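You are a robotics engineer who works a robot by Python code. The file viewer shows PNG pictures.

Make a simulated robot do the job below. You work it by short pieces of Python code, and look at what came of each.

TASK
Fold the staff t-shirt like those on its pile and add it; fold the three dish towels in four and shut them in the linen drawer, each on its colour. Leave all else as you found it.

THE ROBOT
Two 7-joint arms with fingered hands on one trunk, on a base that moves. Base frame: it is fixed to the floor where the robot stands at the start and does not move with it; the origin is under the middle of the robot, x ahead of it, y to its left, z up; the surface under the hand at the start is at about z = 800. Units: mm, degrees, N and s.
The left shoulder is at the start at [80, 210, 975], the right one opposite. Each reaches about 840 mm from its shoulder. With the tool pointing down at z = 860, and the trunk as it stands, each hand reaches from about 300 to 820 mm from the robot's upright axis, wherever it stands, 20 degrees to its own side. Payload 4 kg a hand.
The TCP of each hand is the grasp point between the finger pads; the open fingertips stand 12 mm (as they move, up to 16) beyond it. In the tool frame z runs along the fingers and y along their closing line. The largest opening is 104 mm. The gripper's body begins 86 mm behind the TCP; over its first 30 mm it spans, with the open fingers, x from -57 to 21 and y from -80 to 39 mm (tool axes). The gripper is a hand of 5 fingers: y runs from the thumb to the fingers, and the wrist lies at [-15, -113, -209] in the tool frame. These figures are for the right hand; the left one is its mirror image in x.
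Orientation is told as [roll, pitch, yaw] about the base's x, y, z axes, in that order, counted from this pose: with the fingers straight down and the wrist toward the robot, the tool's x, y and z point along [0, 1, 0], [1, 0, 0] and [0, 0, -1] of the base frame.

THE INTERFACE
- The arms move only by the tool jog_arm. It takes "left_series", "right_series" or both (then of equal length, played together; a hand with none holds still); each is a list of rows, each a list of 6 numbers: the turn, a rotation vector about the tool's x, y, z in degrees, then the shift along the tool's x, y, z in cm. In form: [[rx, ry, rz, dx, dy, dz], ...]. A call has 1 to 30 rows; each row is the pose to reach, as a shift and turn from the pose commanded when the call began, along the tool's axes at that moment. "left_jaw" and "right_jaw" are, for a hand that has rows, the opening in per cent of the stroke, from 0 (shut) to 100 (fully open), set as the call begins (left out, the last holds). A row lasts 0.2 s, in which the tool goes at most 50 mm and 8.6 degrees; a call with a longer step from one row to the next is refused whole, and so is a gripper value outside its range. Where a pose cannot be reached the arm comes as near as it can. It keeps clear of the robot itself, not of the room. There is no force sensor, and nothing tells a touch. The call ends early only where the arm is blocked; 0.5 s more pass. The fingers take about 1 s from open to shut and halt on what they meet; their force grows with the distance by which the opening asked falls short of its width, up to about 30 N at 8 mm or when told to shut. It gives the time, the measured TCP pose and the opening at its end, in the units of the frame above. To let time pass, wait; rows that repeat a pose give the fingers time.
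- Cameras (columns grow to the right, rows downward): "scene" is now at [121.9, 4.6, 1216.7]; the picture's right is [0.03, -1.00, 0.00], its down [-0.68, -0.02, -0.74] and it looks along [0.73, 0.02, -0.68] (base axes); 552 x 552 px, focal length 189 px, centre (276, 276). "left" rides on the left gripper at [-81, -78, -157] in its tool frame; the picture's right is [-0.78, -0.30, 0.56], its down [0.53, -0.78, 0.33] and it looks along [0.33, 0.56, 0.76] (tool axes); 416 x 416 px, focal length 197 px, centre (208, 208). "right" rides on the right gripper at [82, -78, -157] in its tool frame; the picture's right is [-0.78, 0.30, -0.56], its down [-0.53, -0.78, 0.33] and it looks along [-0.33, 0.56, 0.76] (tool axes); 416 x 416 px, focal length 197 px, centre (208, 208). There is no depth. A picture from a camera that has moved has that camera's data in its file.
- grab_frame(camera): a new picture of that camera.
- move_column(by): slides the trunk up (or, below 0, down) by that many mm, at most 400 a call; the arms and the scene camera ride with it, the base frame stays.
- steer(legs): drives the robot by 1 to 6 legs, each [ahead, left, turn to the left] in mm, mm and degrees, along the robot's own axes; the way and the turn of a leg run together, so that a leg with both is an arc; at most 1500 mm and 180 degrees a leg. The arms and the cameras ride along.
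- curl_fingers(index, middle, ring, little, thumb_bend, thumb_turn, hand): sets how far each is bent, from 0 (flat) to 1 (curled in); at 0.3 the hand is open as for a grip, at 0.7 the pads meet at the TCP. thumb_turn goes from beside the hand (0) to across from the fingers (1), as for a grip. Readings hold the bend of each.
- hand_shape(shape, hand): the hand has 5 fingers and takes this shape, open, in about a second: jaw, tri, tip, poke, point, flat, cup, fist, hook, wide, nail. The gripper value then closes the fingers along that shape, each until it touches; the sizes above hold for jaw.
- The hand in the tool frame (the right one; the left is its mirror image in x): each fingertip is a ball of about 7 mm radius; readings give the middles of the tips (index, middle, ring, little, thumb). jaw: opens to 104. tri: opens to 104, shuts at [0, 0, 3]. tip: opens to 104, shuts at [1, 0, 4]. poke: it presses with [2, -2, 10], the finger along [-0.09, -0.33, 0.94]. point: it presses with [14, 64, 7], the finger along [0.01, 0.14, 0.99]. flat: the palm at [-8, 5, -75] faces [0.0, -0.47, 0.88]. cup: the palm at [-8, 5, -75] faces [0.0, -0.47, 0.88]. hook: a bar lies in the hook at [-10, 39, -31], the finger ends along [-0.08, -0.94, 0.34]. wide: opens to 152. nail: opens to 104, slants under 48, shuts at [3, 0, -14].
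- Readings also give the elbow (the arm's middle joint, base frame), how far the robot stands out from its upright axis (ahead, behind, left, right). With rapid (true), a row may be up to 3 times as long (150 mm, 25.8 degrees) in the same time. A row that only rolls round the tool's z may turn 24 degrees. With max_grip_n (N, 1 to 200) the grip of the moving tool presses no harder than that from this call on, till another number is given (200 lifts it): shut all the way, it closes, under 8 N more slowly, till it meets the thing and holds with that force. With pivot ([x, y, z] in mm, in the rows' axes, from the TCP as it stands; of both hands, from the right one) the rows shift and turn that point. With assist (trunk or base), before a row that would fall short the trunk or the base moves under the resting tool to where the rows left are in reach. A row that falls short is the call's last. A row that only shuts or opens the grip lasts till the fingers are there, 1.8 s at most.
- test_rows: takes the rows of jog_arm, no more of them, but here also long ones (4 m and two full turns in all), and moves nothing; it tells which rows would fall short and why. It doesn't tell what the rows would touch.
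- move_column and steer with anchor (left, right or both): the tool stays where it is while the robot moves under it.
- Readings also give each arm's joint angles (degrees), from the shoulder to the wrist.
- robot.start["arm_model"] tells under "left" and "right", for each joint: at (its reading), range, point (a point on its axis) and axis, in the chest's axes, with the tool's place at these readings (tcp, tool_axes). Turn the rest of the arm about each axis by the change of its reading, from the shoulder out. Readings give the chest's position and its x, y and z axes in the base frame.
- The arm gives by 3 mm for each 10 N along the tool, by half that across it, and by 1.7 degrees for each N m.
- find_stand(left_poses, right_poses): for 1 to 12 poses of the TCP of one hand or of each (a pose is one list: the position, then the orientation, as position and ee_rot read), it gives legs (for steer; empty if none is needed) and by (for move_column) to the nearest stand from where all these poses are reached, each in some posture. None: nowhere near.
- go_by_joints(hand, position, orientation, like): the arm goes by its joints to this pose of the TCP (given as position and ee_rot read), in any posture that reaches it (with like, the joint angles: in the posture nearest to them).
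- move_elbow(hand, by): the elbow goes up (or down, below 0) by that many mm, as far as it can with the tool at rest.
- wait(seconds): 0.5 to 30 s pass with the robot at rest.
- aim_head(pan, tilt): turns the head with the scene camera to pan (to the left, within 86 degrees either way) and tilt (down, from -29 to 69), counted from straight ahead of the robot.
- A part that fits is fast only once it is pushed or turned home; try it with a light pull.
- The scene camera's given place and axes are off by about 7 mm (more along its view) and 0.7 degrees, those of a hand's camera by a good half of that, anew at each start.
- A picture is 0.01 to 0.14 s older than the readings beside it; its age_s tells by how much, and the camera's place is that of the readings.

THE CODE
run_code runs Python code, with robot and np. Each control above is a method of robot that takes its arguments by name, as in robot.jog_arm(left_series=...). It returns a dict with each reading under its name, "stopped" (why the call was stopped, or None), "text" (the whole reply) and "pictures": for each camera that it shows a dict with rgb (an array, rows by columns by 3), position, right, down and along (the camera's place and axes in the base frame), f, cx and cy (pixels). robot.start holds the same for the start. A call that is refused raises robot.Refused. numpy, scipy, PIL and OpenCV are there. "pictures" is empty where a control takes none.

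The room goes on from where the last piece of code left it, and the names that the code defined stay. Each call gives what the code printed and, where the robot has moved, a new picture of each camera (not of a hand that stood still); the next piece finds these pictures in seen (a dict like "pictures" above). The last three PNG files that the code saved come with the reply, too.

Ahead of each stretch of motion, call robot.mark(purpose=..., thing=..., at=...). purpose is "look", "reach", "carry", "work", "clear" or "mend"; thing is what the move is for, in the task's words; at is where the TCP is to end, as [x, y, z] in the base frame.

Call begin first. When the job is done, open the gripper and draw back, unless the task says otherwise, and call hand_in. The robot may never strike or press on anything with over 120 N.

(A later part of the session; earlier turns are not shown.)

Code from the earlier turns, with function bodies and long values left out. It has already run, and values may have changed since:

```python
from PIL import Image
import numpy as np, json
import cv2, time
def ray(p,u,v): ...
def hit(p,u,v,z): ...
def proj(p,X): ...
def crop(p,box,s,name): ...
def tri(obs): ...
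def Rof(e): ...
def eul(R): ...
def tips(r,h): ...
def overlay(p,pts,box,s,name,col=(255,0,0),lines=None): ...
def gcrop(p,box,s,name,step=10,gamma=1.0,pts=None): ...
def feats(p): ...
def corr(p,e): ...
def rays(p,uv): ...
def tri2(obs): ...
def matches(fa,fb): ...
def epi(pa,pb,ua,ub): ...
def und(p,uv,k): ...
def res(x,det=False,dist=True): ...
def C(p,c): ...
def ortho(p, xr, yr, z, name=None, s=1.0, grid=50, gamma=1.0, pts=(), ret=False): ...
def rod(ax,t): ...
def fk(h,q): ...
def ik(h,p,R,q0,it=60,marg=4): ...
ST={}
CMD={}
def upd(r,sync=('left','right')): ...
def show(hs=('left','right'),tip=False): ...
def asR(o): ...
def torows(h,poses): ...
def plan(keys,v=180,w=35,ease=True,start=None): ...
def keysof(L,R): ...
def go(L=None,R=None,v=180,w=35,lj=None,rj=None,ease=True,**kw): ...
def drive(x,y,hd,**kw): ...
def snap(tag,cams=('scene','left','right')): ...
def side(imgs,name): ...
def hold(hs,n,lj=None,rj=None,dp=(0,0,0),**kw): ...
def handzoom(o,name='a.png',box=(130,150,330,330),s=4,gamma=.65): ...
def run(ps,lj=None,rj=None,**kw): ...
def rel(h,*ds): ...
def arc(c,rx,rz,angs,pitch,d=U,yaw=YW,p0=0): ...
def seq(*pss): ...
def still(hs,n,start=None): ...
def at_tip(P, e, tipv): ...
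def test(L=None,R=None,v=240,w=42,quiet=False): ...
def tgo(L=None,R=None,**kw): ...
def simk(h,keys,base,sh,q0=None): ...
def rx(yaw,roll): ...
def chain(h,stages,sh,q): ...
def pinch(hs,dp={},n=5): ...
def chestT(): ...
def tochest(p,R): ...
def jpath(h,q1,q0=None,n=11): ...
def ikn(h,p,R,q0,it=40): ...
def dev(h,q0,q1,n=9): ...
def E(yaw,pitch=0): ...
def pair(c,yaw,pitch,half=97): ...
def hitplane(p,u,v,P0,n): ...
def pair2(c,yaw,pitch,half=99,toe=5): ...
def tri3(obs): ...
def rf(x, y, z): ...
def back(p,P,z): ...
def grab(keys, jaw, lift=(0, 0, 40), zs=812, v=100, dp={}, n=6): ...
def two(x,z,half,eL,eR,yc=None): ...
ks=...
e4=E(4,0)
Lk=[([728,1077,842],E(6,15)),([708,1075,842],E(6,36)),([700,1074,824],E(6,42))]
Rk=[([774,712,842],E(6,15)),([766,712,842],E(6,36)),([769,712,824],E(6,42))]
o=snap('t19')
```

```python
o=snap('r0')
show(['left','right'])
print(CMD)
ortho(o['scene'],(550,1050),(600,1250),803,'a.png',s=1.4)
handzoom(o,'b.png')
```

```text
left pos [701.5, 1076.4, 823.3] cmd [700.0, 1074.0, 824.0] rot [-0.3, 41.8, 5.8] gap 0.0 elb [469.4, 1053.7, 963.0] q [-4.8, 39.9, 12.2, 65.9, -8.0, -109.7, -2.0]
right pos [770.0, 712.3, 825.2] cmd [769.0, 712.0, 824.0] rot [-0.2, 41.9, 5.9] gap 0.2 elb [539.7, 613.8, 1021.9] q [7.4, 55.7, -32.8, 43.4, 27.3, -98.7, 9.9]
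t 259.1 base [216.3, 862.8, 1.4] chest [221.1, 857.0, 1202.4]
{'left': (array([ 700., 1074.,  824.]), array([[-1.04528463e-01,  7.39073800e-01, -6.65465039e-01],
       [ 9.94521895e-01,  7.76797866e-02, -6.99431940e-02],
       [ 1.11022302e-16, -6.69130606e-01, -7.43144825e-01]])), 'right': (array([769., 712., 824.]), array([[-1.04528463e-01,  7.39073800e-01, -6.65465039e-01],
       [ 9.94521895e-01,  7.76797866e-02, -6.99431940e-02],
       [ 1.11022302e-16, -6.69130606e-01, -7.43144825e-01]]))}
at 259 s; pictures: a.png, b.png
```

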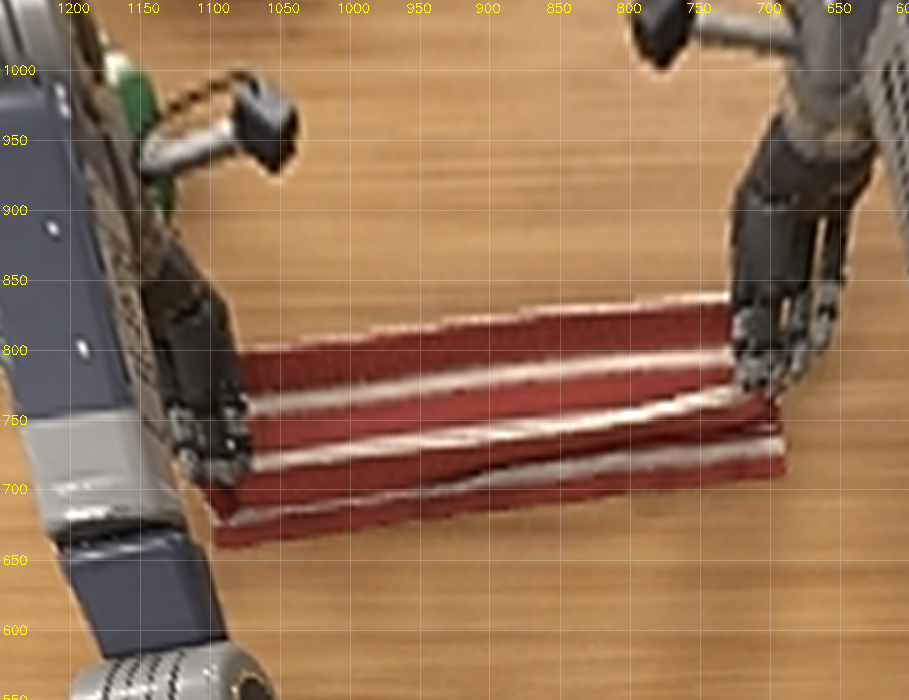

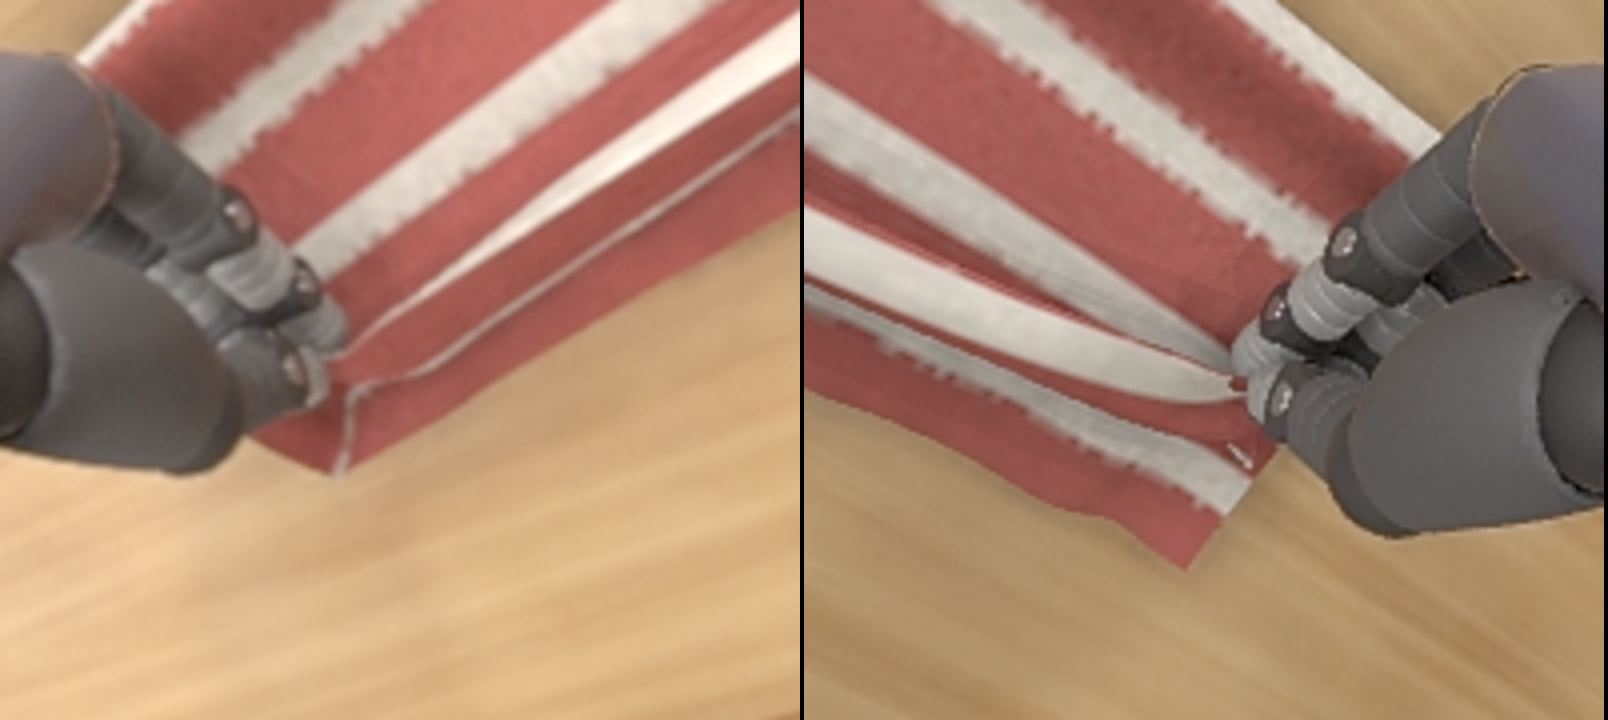

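```python
robot.mark(purpose='clear',thing='red dish towel',at=[690,1075,900])
pl,pr=CMD['left'][0].copy(),CMD['right'][0].copy()
# open slowly while untilting, drift a little toward the robot so that the tuft is laid out
KL=[(pl+[-3,0,5],E(6,30)),(pl+[-6,0,7],E(6,18))]
KR=[(pr+[-8,-1,5],E(6,30)),(pr+[-18,-2,7],E(6,18))]
tgo(KL,KR,v=25,w=25,lj=55,rj=55)
show(['left','right'])
o=snap('r1'); handzoom(o,'b.png')
ortho(o['scene'],(550,1050),(600,1250),803,'a.png',s=1.4)
```

```text
left pos [695.7, 1074.9, 830.0] cmd [694.0, 1074.0, 831.0] rot [0.0, 17.7, 5.9] gap 58.0 elb [385.6, 1049.5, 920.9] q [-10.0, 22.5, 14.4, 93.8, -5.6, -96.3, -1.2]
right pos [752.8, 711.8, 831.3] cmd [751.0, 710.0, 831.0] rot [0.1, 18.0, 6.2] gap 57.0 elb [450.8, 590.2, 949.7] q [19.2, 35.3, -36.0, 80.9, 16.8, -90.8, 13.3]
t 260.6 base [216.3, 862.8, 1.4] chest [221.2, 858.2, 1202.7]
at 261 s; pictures: scene, right, left, b.png, a.png
```

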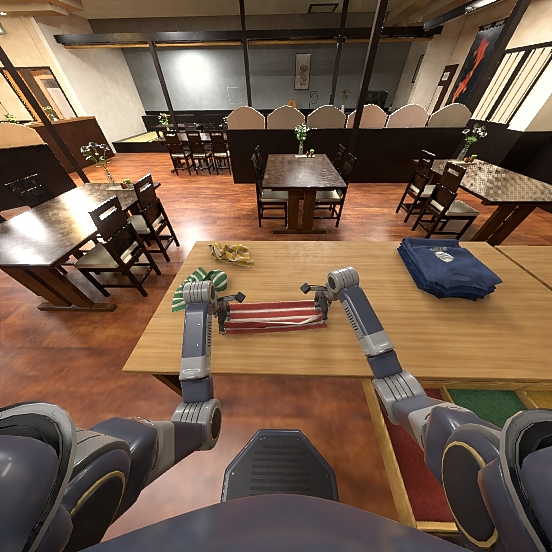

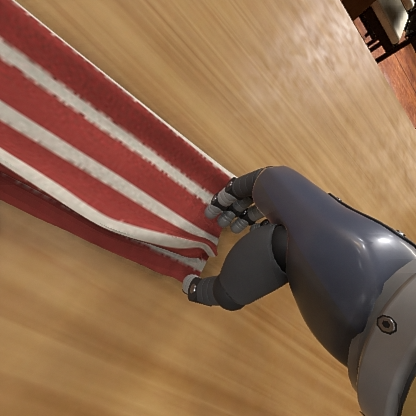

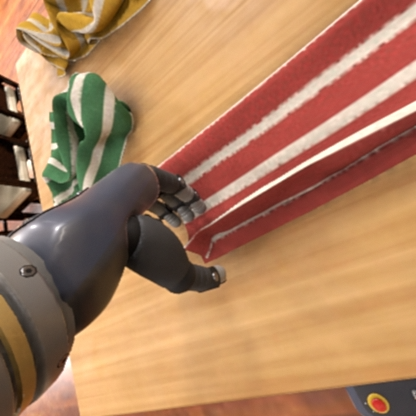

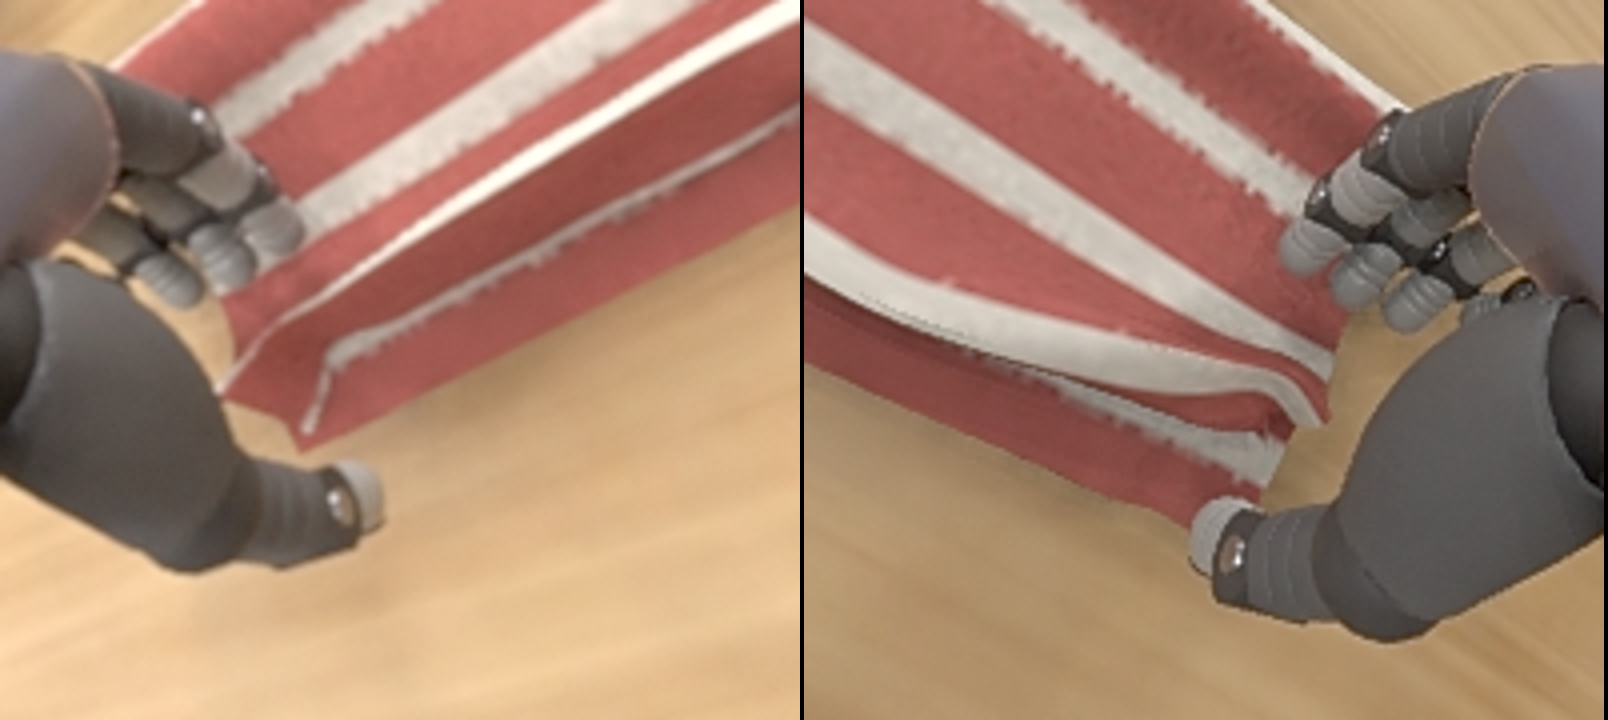

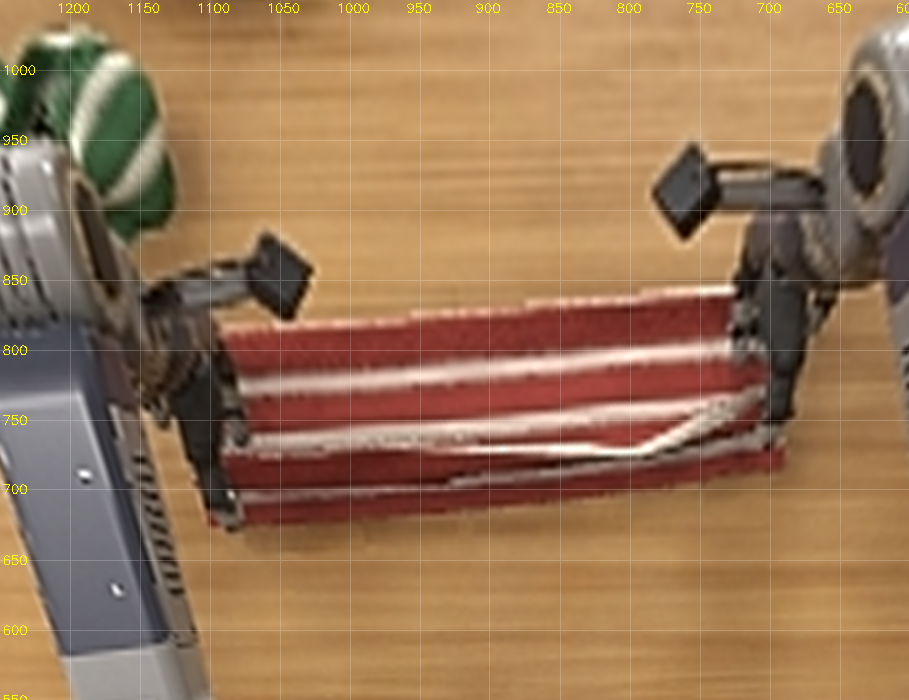

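```python
ims=[]
for z in (806,828):
    row=[ortho(o[c],(640,860),(660,1130),z,s=1.6) for c in ('scene','left','right')]
    ims.append(np.vstack(row))
Image.fromarray(np.hstack(ims)).save('a.png')
for c in o: print(c,o[c]['position'].round())
print(tips(ST,'left'));print(tips(ST,'right'))
```

```text
scene [ 330.  867. 1453.]
left [ 672.  989. 1007.]
right [ 721.  788. 1002.]
Traceback (most recent call last):
  File "code98", line 6, in <module>
    for c in o: print(c,o[c]['position'].round())
                        ~~~~^^^^^^^^^^^^
KeyError: 'position'
at 261 s; pictures: a.png
```

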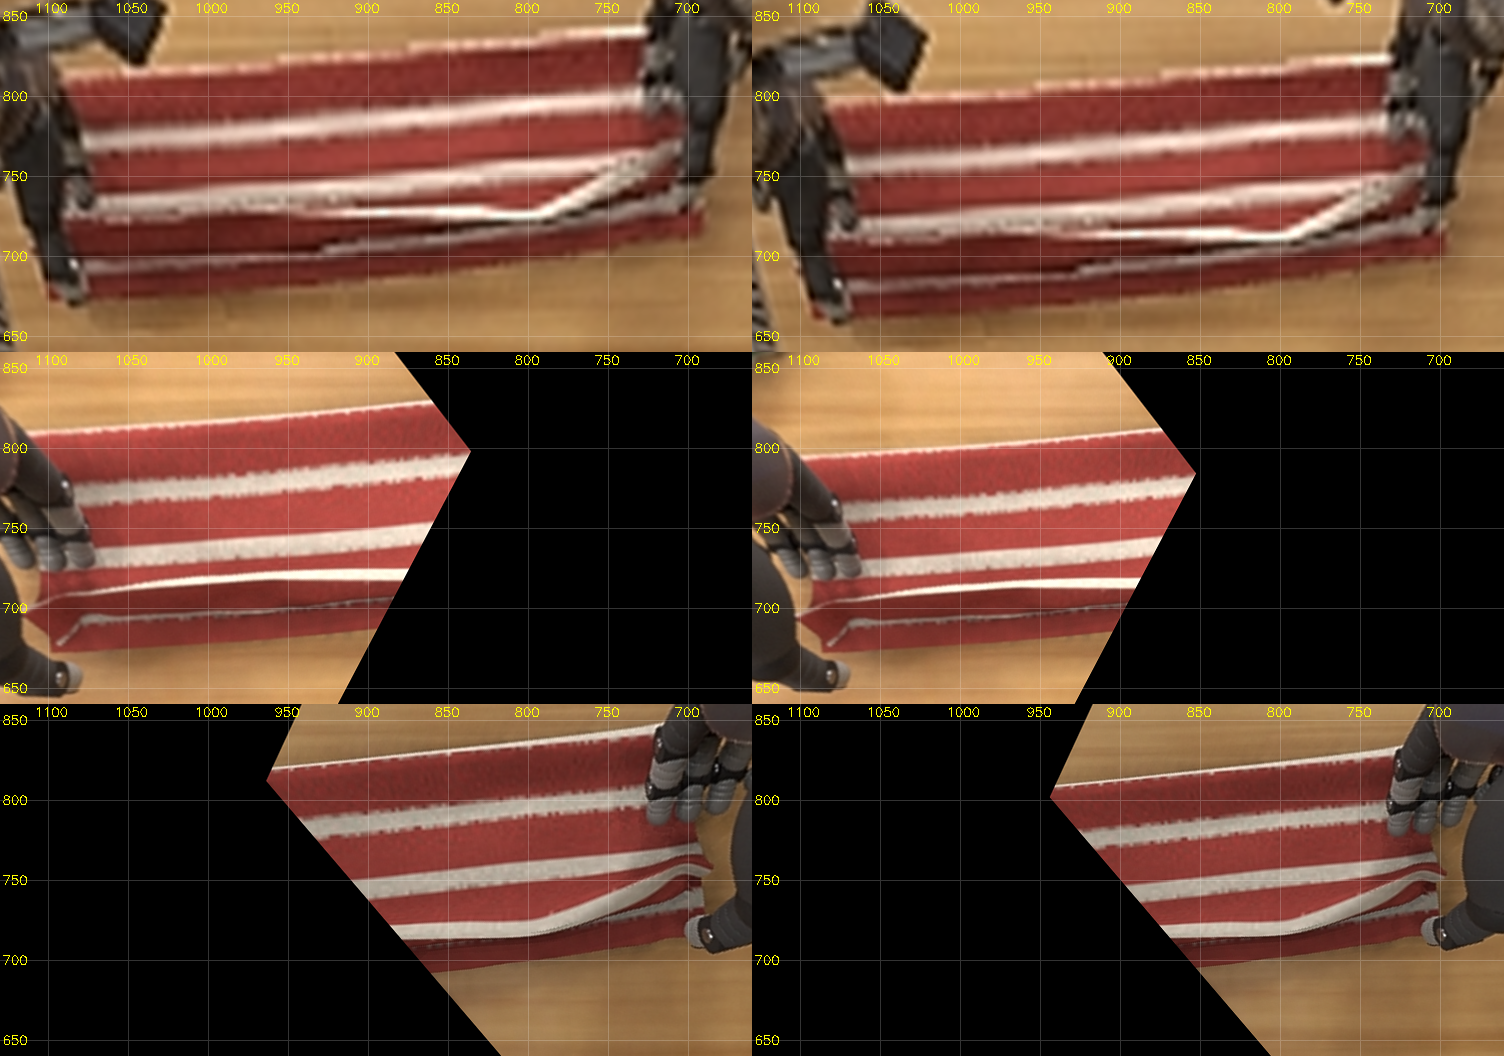

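```python
robot.mark(purpose='mend',thing='red dish towel',at=[705,1070,827])
tgo([([705,1070,827],E(5,0))],[([745,722,825],E(5,0))],v=40,w=30,lj=45,rj=45)
pinch(('left','right'),n=4)
tgo([([712,1071,845],E(5,12)),([728,1074,880],E(5,35))],[([750,721,845],E(5,12)),([762,718,880],E(5,35))],v=70,w=35,lj=0,rj=0,max_grip_n=30)
show(['left','right'])
o=snap('r2'); handzoom(o,'b.png')
ortho(o['scene'],(550,1050),(600,1250),803,'a.png',s=1.4)
```

```text
left pos [729.1, 1073.1, 878.8] cmd [728.0, 1074.0, 880.0] rot [0.1, 35.3, 5.0] gap 0.1 elb [488.4, 1048.4, 978.6] q [-6.0, 44.9, 12.6, 70.5, -9.5, -112.4, -3.2]
right pos [763.7, 718.5, 881.7] cmd [762.0, 718.0, 880.0] rot [0.3, 35.3, 5.1] gap 0.3 elb [530.7, 603.5, 1009.8] q [10.9, 53.5, -32.3, 61.1, 26.5, -106.1, 14.9]
t 266.8 base [216.2, 862.8, 1.4] chest [221.4, 858.9, 1202.8]
at 267 s; pictures: scene, right, left, b.png, a.png
```

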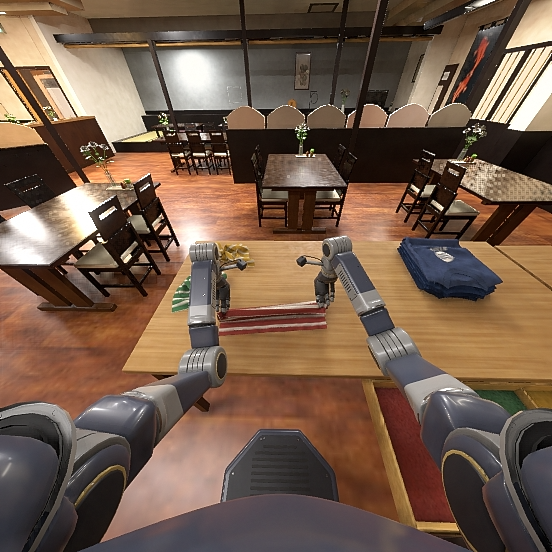

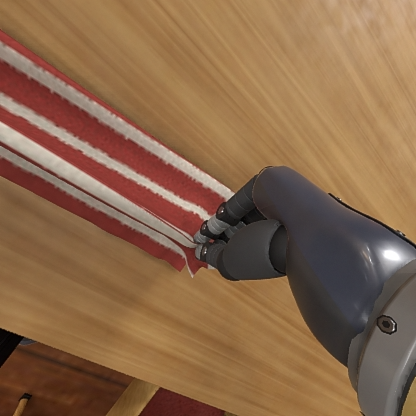

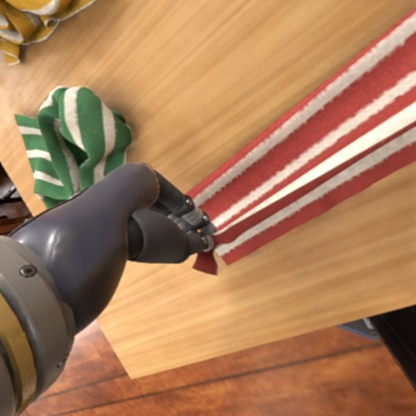

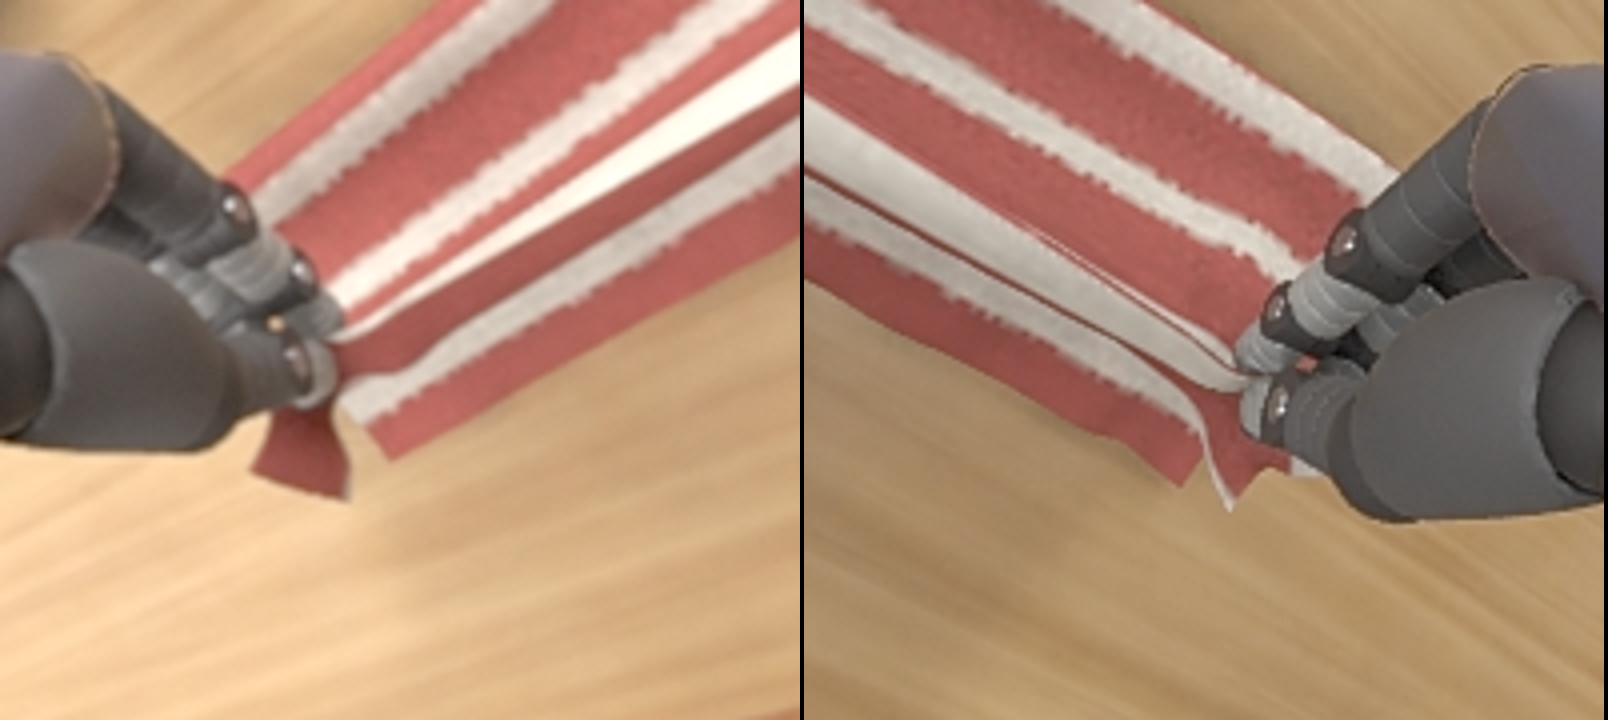

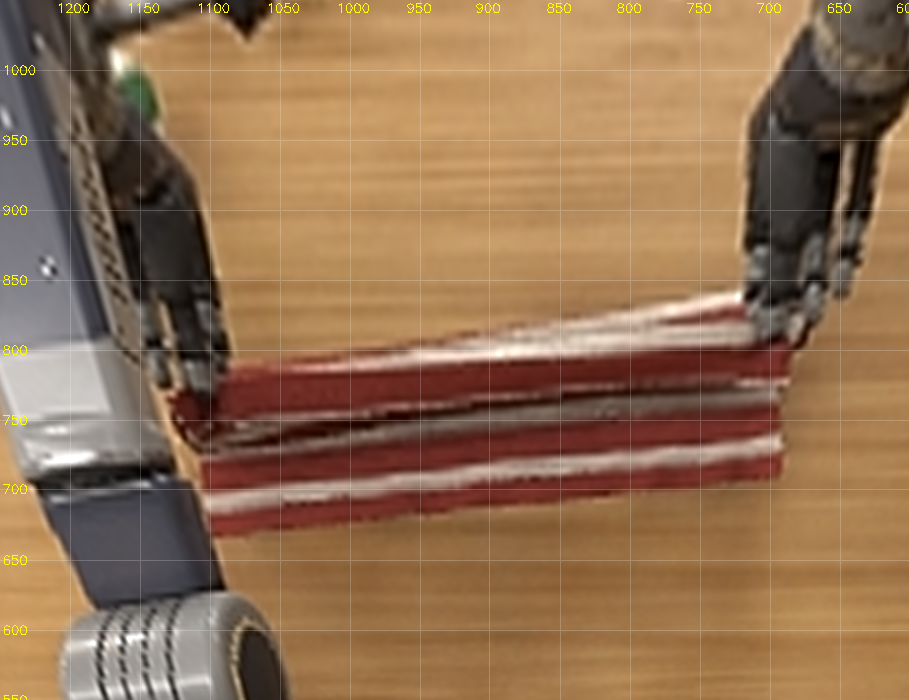

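```python
ims=[]
for z in (803,830,860):
    row=[ortho(o[c],(640,860),(660,1130),z,s=1.1) for c in ('scene','left','right')]
    ims.append(np.vstack(row))
Image.fromarray(np.hstack(ims)).save('a.png')
```

```text
at 267 s; pictures: a.png
```

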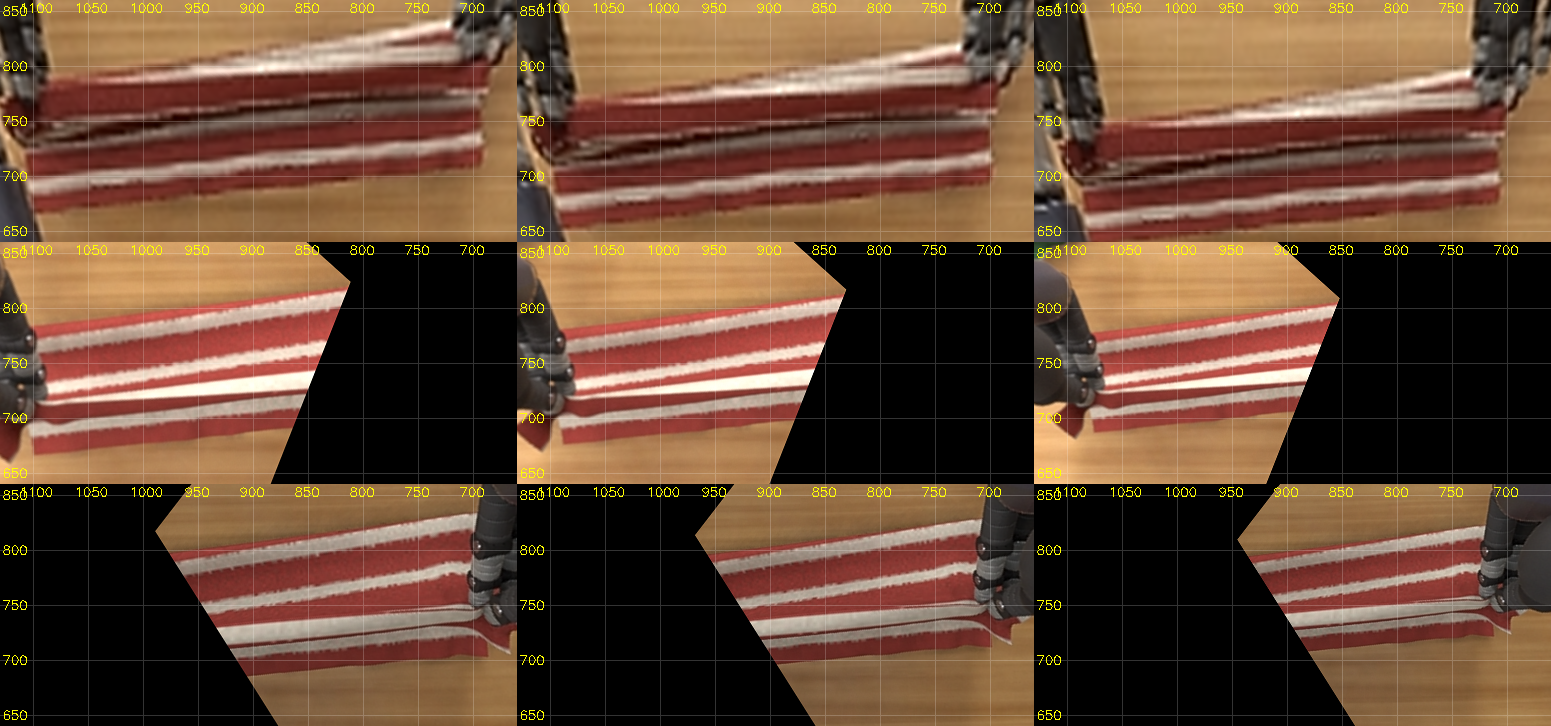

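```python
robot.mark(purpose='mend',thing='red dish towel',at=[716,1074,858])
tgo([([724,1076,860],E(5,38)),([716,1076,858],E(5,40))],[([760,717,860],E(5,38)),([752,717,858],E(5,40))],v=50,w=30)
o=snap('r3'); handzoom(o,'c.png')
robot.mark(purpose='clear',thing='red dish towel',at=[705,1076,880])
hold(('left','right'),3,lj=60,rj=60,dp=(-10,-1,14))
show(['left','right'])
o=snap('r4'); handzoom(o,'b.png')
ortho(o['scene'],(550,1050),(600,1250),803,'a.png',s=1.4)
```

```text
left pos [707.0, 1076.0, 871.1] cmd [706.0, 1075.0, 872.0] rot [-0.1, 39.8, 5.0] gap 62.1 elb [487.8, 1046.7, 970.8] q [-7.0, 43.6, 15.1, 70.6, -11.5, -115.5, -4.9]
right pos [744.6, 717.1, 871.6] cmd [742.0, 716.0, 872.0] rot [0.0, 40.0, 4.9] gap 61.7 elb [525.5, 603.8, 1005.5] q [10.5, 52.4, -32.2, 60.4, 26.9, -109.0, 15.1]
t 269.2 base [216.3, 862.8, 1.4] chest [221.2, 858.7, 1203.1]
at 270 s; pictures: scene, right, left, c.png, b.png, a.png
```

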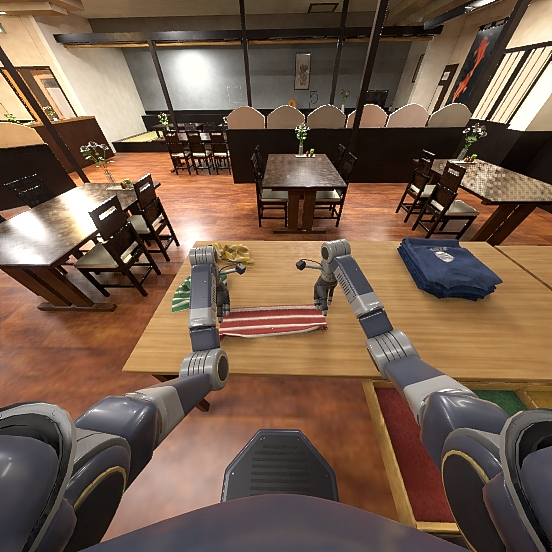

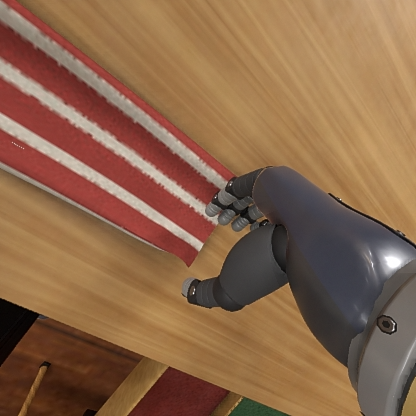

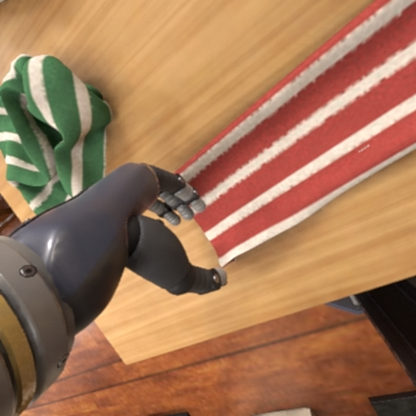

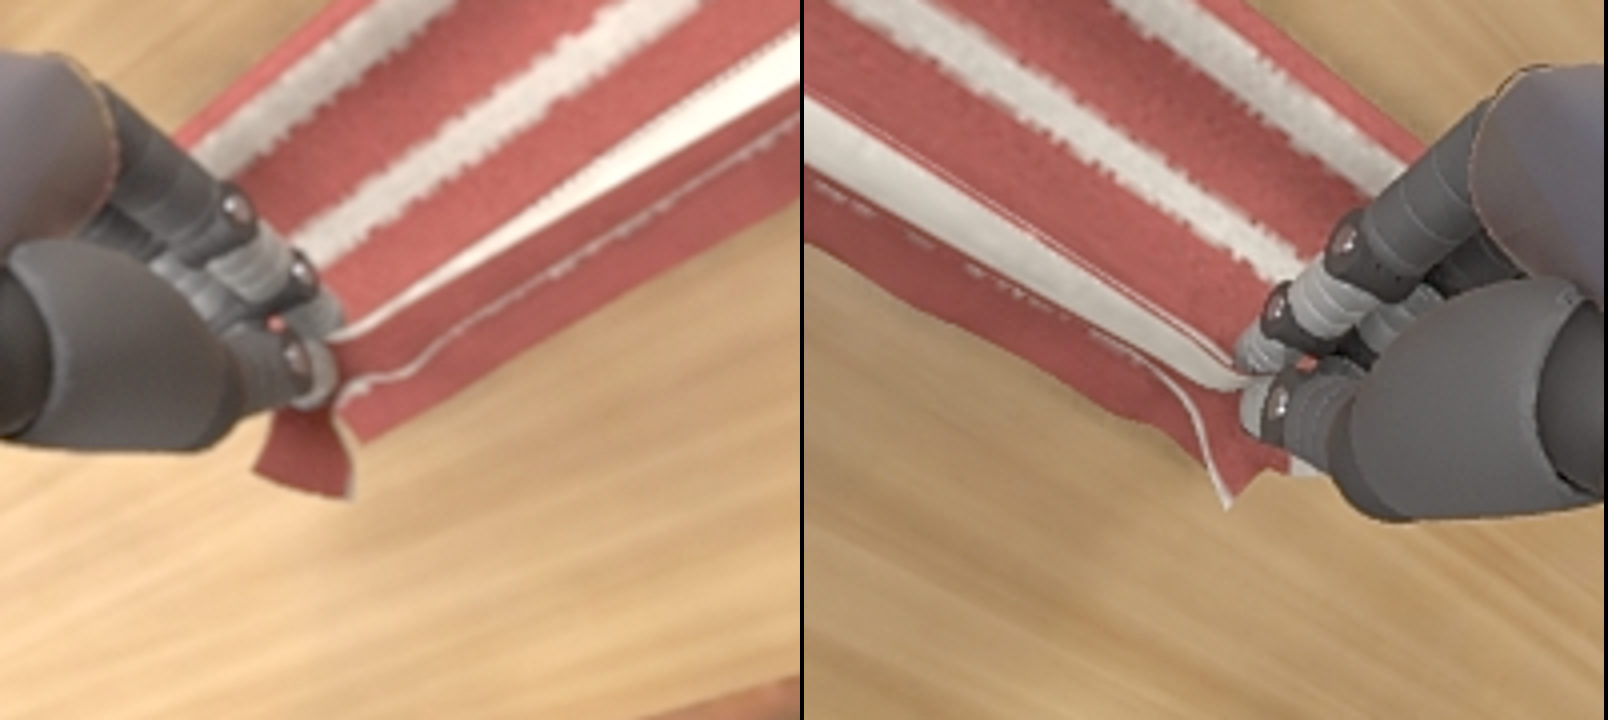

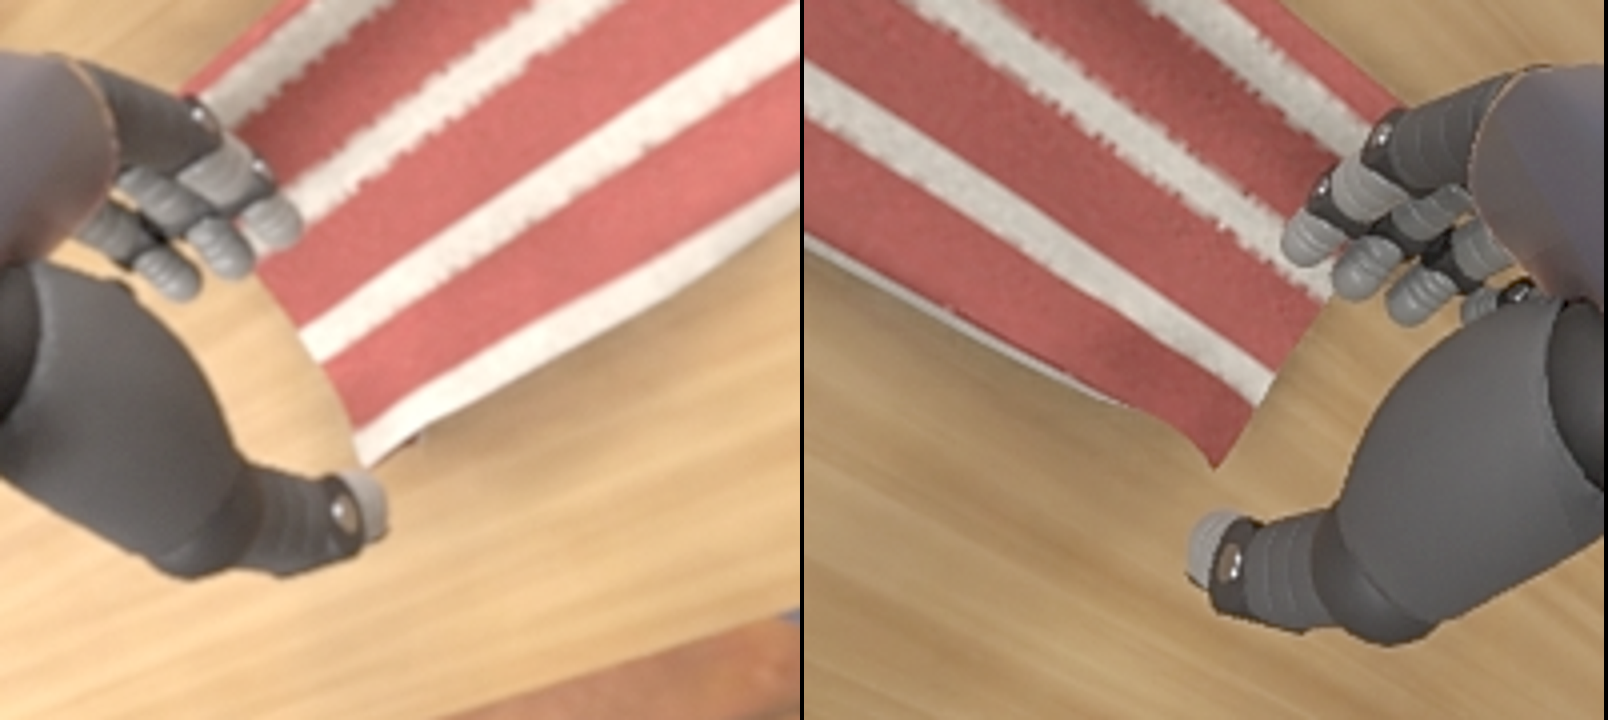

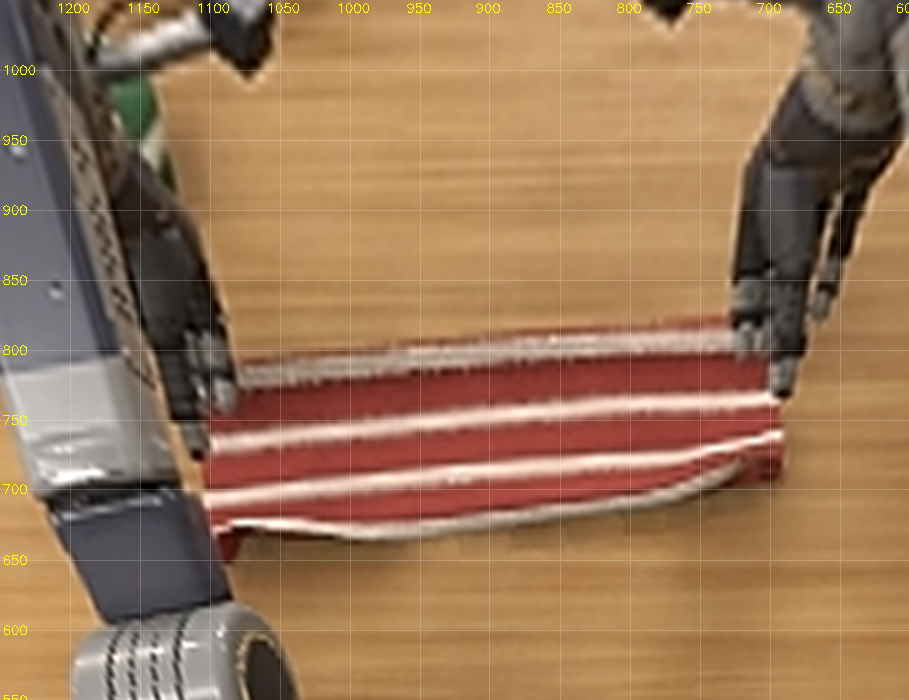

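```python
ims=[]
for z in (803,815,827):
    row=[ortho(o[c],(630,850),(660,1130),z,s=1.1) for c in ('scene','left','right')]
    ims.append(np.vstack(row))
Image.fromarray(np.hstack(ims)).save('a.png')
# stripe centres along x at several y for each camera and height
def prof(p,y,z,x0=630,x1=850):
    xs=np.arange(x0,x1,0.5); out=[]
    for dy in range(-8,9,2):
        X=np.stack([xs-dy*0.09,np.full_like(xs,y+dy),np.full_like(xs,z)],-1)[None]
        uv=proj(p,X).astype(np.float32)-0.5
        out.append(cv2.remap(p['rgb'],uv[...,0],uv[...,1],cv2.INTER_LINEAR)[0].astype(float))
    return xs,np.mean(out,0)
def runs(xs,m):
    d=np.diff(np.r_[0,m.astype(int),0]); a=np.where(d==1)[0]; b=np.where(d==-1)[0]-1
    return [(float(xs[i]),float(xs[j])) for i,j in zip(a,b) if j-i>2]
for y,cs in ((1040,('scene','left')),(900,('scene','left','right')),(760,('scene','right'))):
    for c in cs:
        for z in (803,823):
            xs,v=prof(o[c],y,z)
            red=(v[:,0]>1.55*v[:,1]); wh=(v[:,2]>0.72*v[:,0])
            print(y,c,z,'white',runs(xs,wh),'red',runs(xs,red)[-1:])
```

```text
1040 scene 803 white [(672.0, 678.5), (696.5, 704.0), (736.0, 743.0), (780.0, 788.0)] red [(747.0, 775.0)]
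1040 scene 823 white [(661.5, 668.5), (684.5, 692.0), (722.5, 729.5), (765.5, 773.5)] red [(733.5, 760.5)]
1040 left 803 white [(649.5, 662.0), (691.0, 702.5), (733.0, 743.0), (773.5, 784.0)] red [(786.0, 793.0)]
1040 left 823 white [(657.5, 668.5), (695.5, 706.0), (733.5, 743.0), (771.0, 781.0)] red [(783.0, 789.0)]
900 scene 803 white [(676.0, 682.5), (710.5, 718.0), (749.0, 757.5), (793.5, 802.5)] red [(761.0, 788.5)]
900 scene 823 white [(665.0, 671.5), (698.5, 706.0), (736.5, 744.0), (779.0, 788.0)] red [(747.5, 774.5)]
900 left 803 white [(670.5, 675.0), (705.5, 717.0), (747.0, 758.0), (787.5, 798.5)] red [(800.5, 808.0)]
900 left 823 white [(678.0, 682.5), (710.0, 720.5), (748.0, 758.0), (785.0, 795.5)] red [(797.0, 804.0)]
900 right 803 white [(669.5, 673.5), (704.0, 715.5), (746.0, 756.5), (786.0, 797.5)] red [(799.0, 807.0)]
900 right 823 white [(677.5, 681.5), (709.5, 719.5), (748.0, 758.0), (784.5, 794.5)] red [(796.5, 803.5)]
760 scene 803 white [(698.0, 703.5), (722.5, 727.0), (758.5, 766.5), (800.5, 811.0)] red [(817.0, 821.0)]
760 scene 823 white [(688.0, 693.0), (711.0, 715.0), (745.5, 753.0), (786.0, 796.5)] red [(801.0, 806.5)]
760 right 803 white [(684.0, 686.0), (714.5, 725.5), (755.0, 766.0), (795.5, 806.5)] red [(808.5, 819.5)]
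760 right 823 white [(692.5, 694.0), (720.0, 730.0), (757.5, 767.0), (794.0, 804.0)] red [(806.0, 816.0)]
at 270 s; pictures: a.png
```

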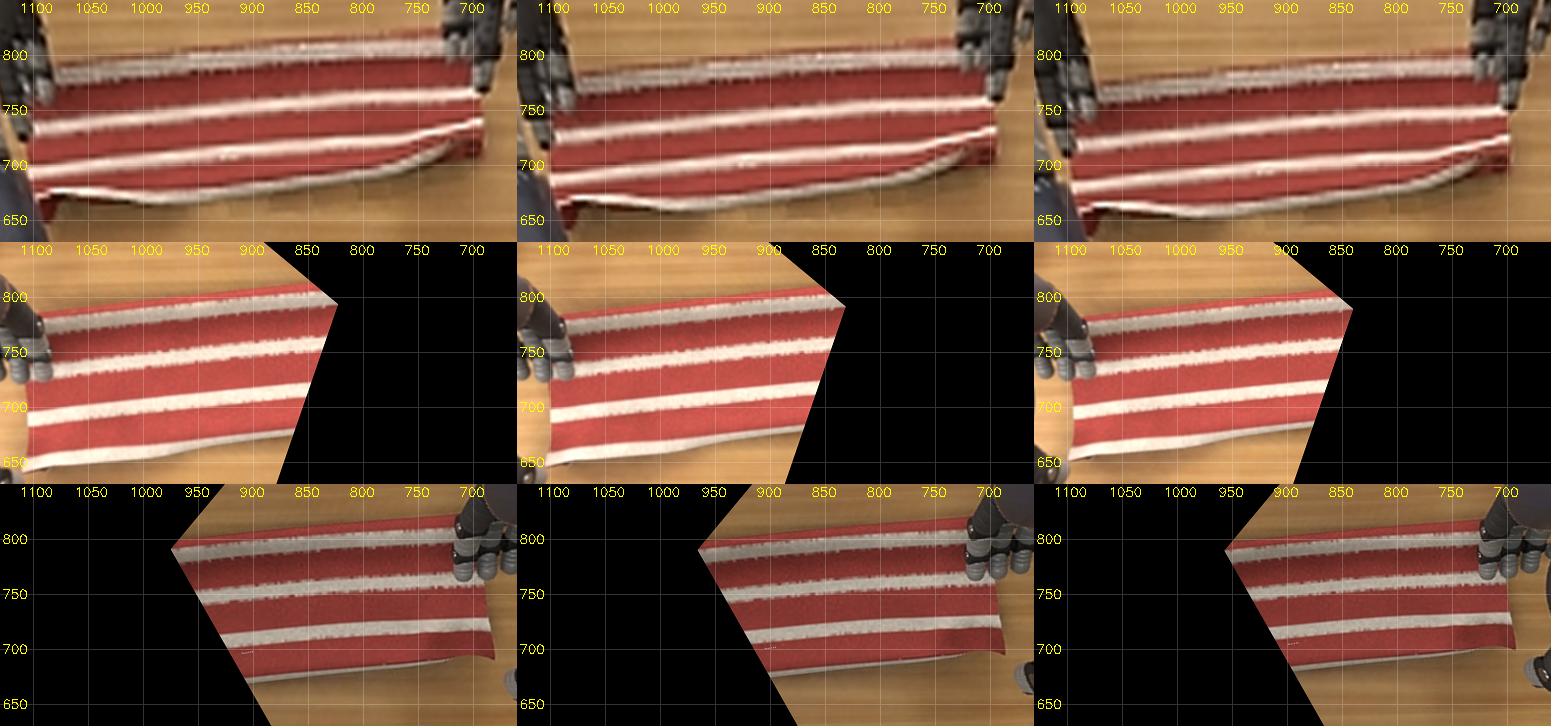

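```python
robot.mark(purpose='mend',thing='red dish towel',at=[763,1074,812])
grab({'left':((763,1074),E(7,0)),'right':((797,716),E(4,0))},24,lift=(-10,-1,45),zs=812,v=90,n=5)
show(['left','right'])
o=snap('r5'); handzoom(o,'b.png')
ortho(o['scene'],(550,1050),(600,1250),803,'a.png',s=1.4)
```

```text
left down [766.4, 1074.3, 812.2]
right down [798.2, 717.7, 813.5]
left shut [766.8, 1074.7, 814.9] [-6.6, 0.9, 4.0] [12.3, 2.4, 6.8] [-0.4, -8.1, 5.4]
right shut [797.6, 716.4, 814.3] [7.0, 5.7, 5.4] [-11.4, 3.4, 4.9] [0.4, -10.7, 4.9]
left up [756.1, 1073.4, 857.7] [-7.2, 3.7, 3.5] [12.6, 0.0, 3.7] [1.0, 0.1, 1.6]
right up [787.0, 714.8, 856.0] [7.8, 1.0, 4.4] [-12.5, 3.2, 5.3] [-1.9, -4.0, 3.0]
left pos [756.1, 1073.4, 857.7] cmd [753.0, 1073.0, 857.0] rot [0.0, -0.1, 7.0] gap 0.0 elb [380.1, 1046.8, 913.9] q [-12.4, 21.0, 15.1, 96.2, -6.7, -79.2, 1.1]
right pos [787.0, 714.8, 856.0] cmd [787.0, 715.0, 857.0] rot [-0.1, 0.0, 4.1] gap 0.0 elb [425.7, 590.7, 931.7] q [21.9, 29.3, -37.5, 89.9, 8.5, -77.1, 15.7]
t 274.8 base [216.2, 862.8, 1.4] chest [221.4, 857.3, 1201.9]
at 275 s; pictures: scene, right, left, b.png, a.png
```

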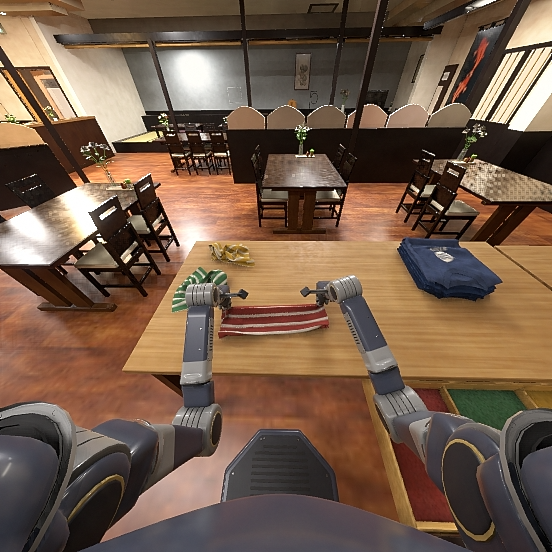

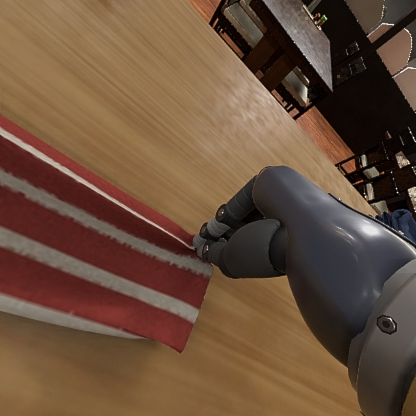

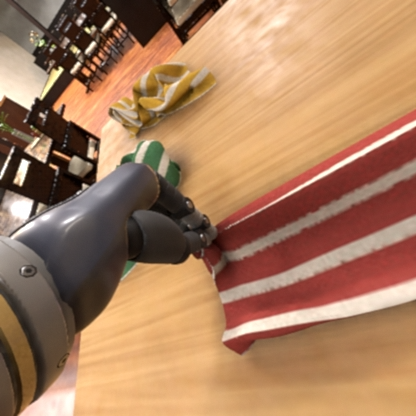

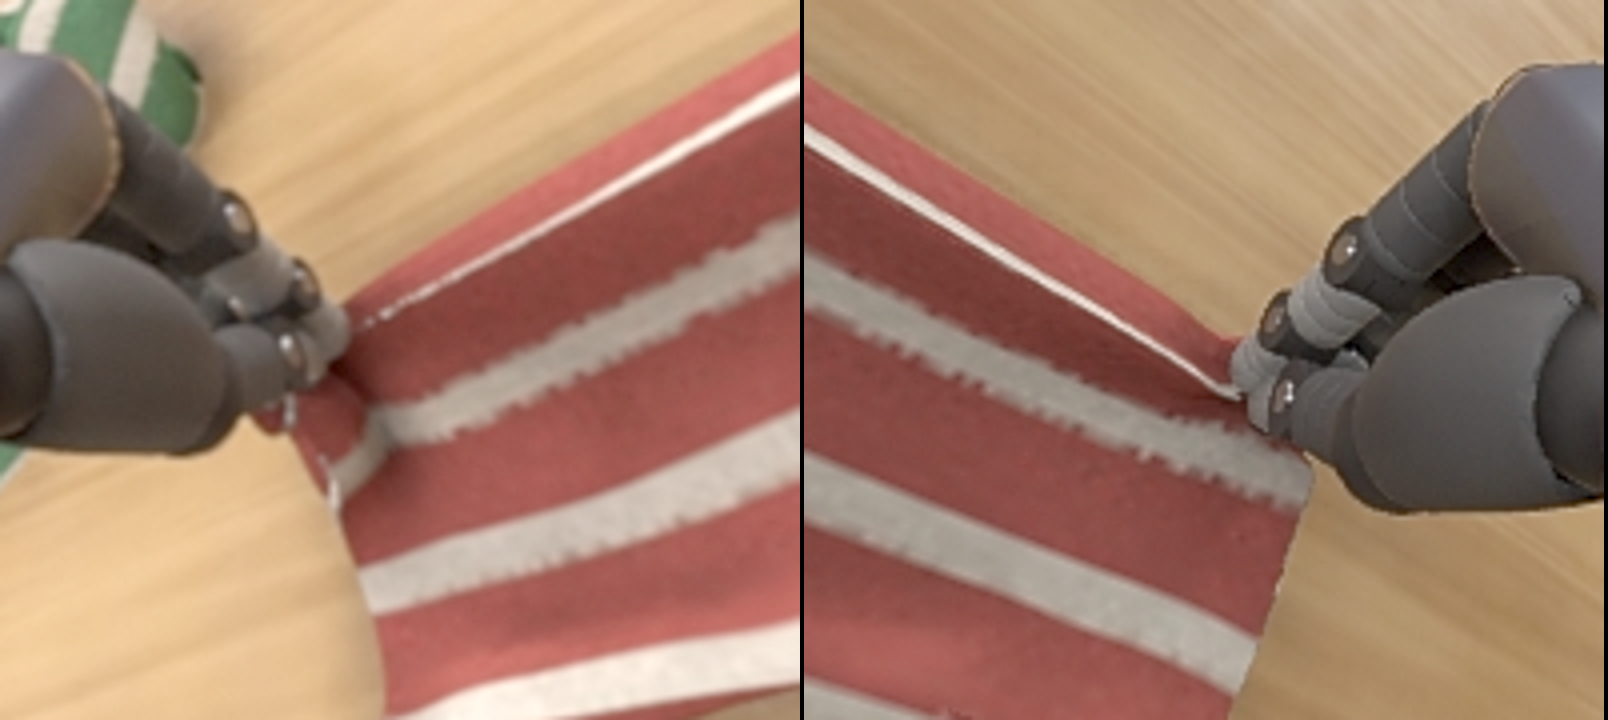

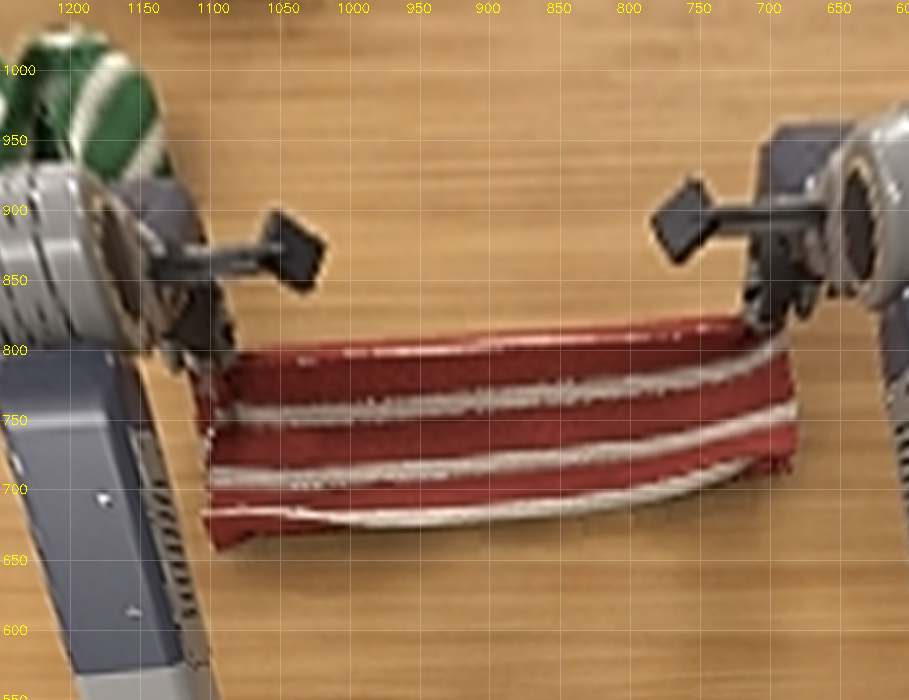

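```python
robot.mark(purpose='work',thing='red dish towel',at=[700,1074,985])
tgo([([730,1074,920],E(5,-8)),([700,1074,985],E(3,-15))],[([755,713,920],E(4,-8)),([718,712,985],E(3,-15))],v=120,w=30)
show(['left','right'])
o=snap('r6'); handzoom(o,'b.png')
gcrop(o['scene'],(190,230,370,360),6,'a.png')
```

```text
left pos [701.3, 1073.8, 985.5] cmd [700.0, 1074.0, 985.0] rot [-0.2, -15.0, 2.9] gap 0.0 elb [363.7, 1050.2, 910.4] q [-11.7, 18.2, 14.7, 123.9, -2.2, -89.4, -3.8]
right pos [718.9, 711.8, 984.4] cmd [718.0, 712.0, 985.0] rot [0.1, -14.9, 3.1] gap 0.0 elb [393.0, 592.8, 922.7] q [26.3, 23.5, -38.8, 121.6, 2.5, -89.0, 16.5]
t 277.0 base [216.3, 862.8, 1.4] chest [221.0, 857.4, 1201.9]
at 277 s; pictures: scene, right, left, b.png, a.png
```

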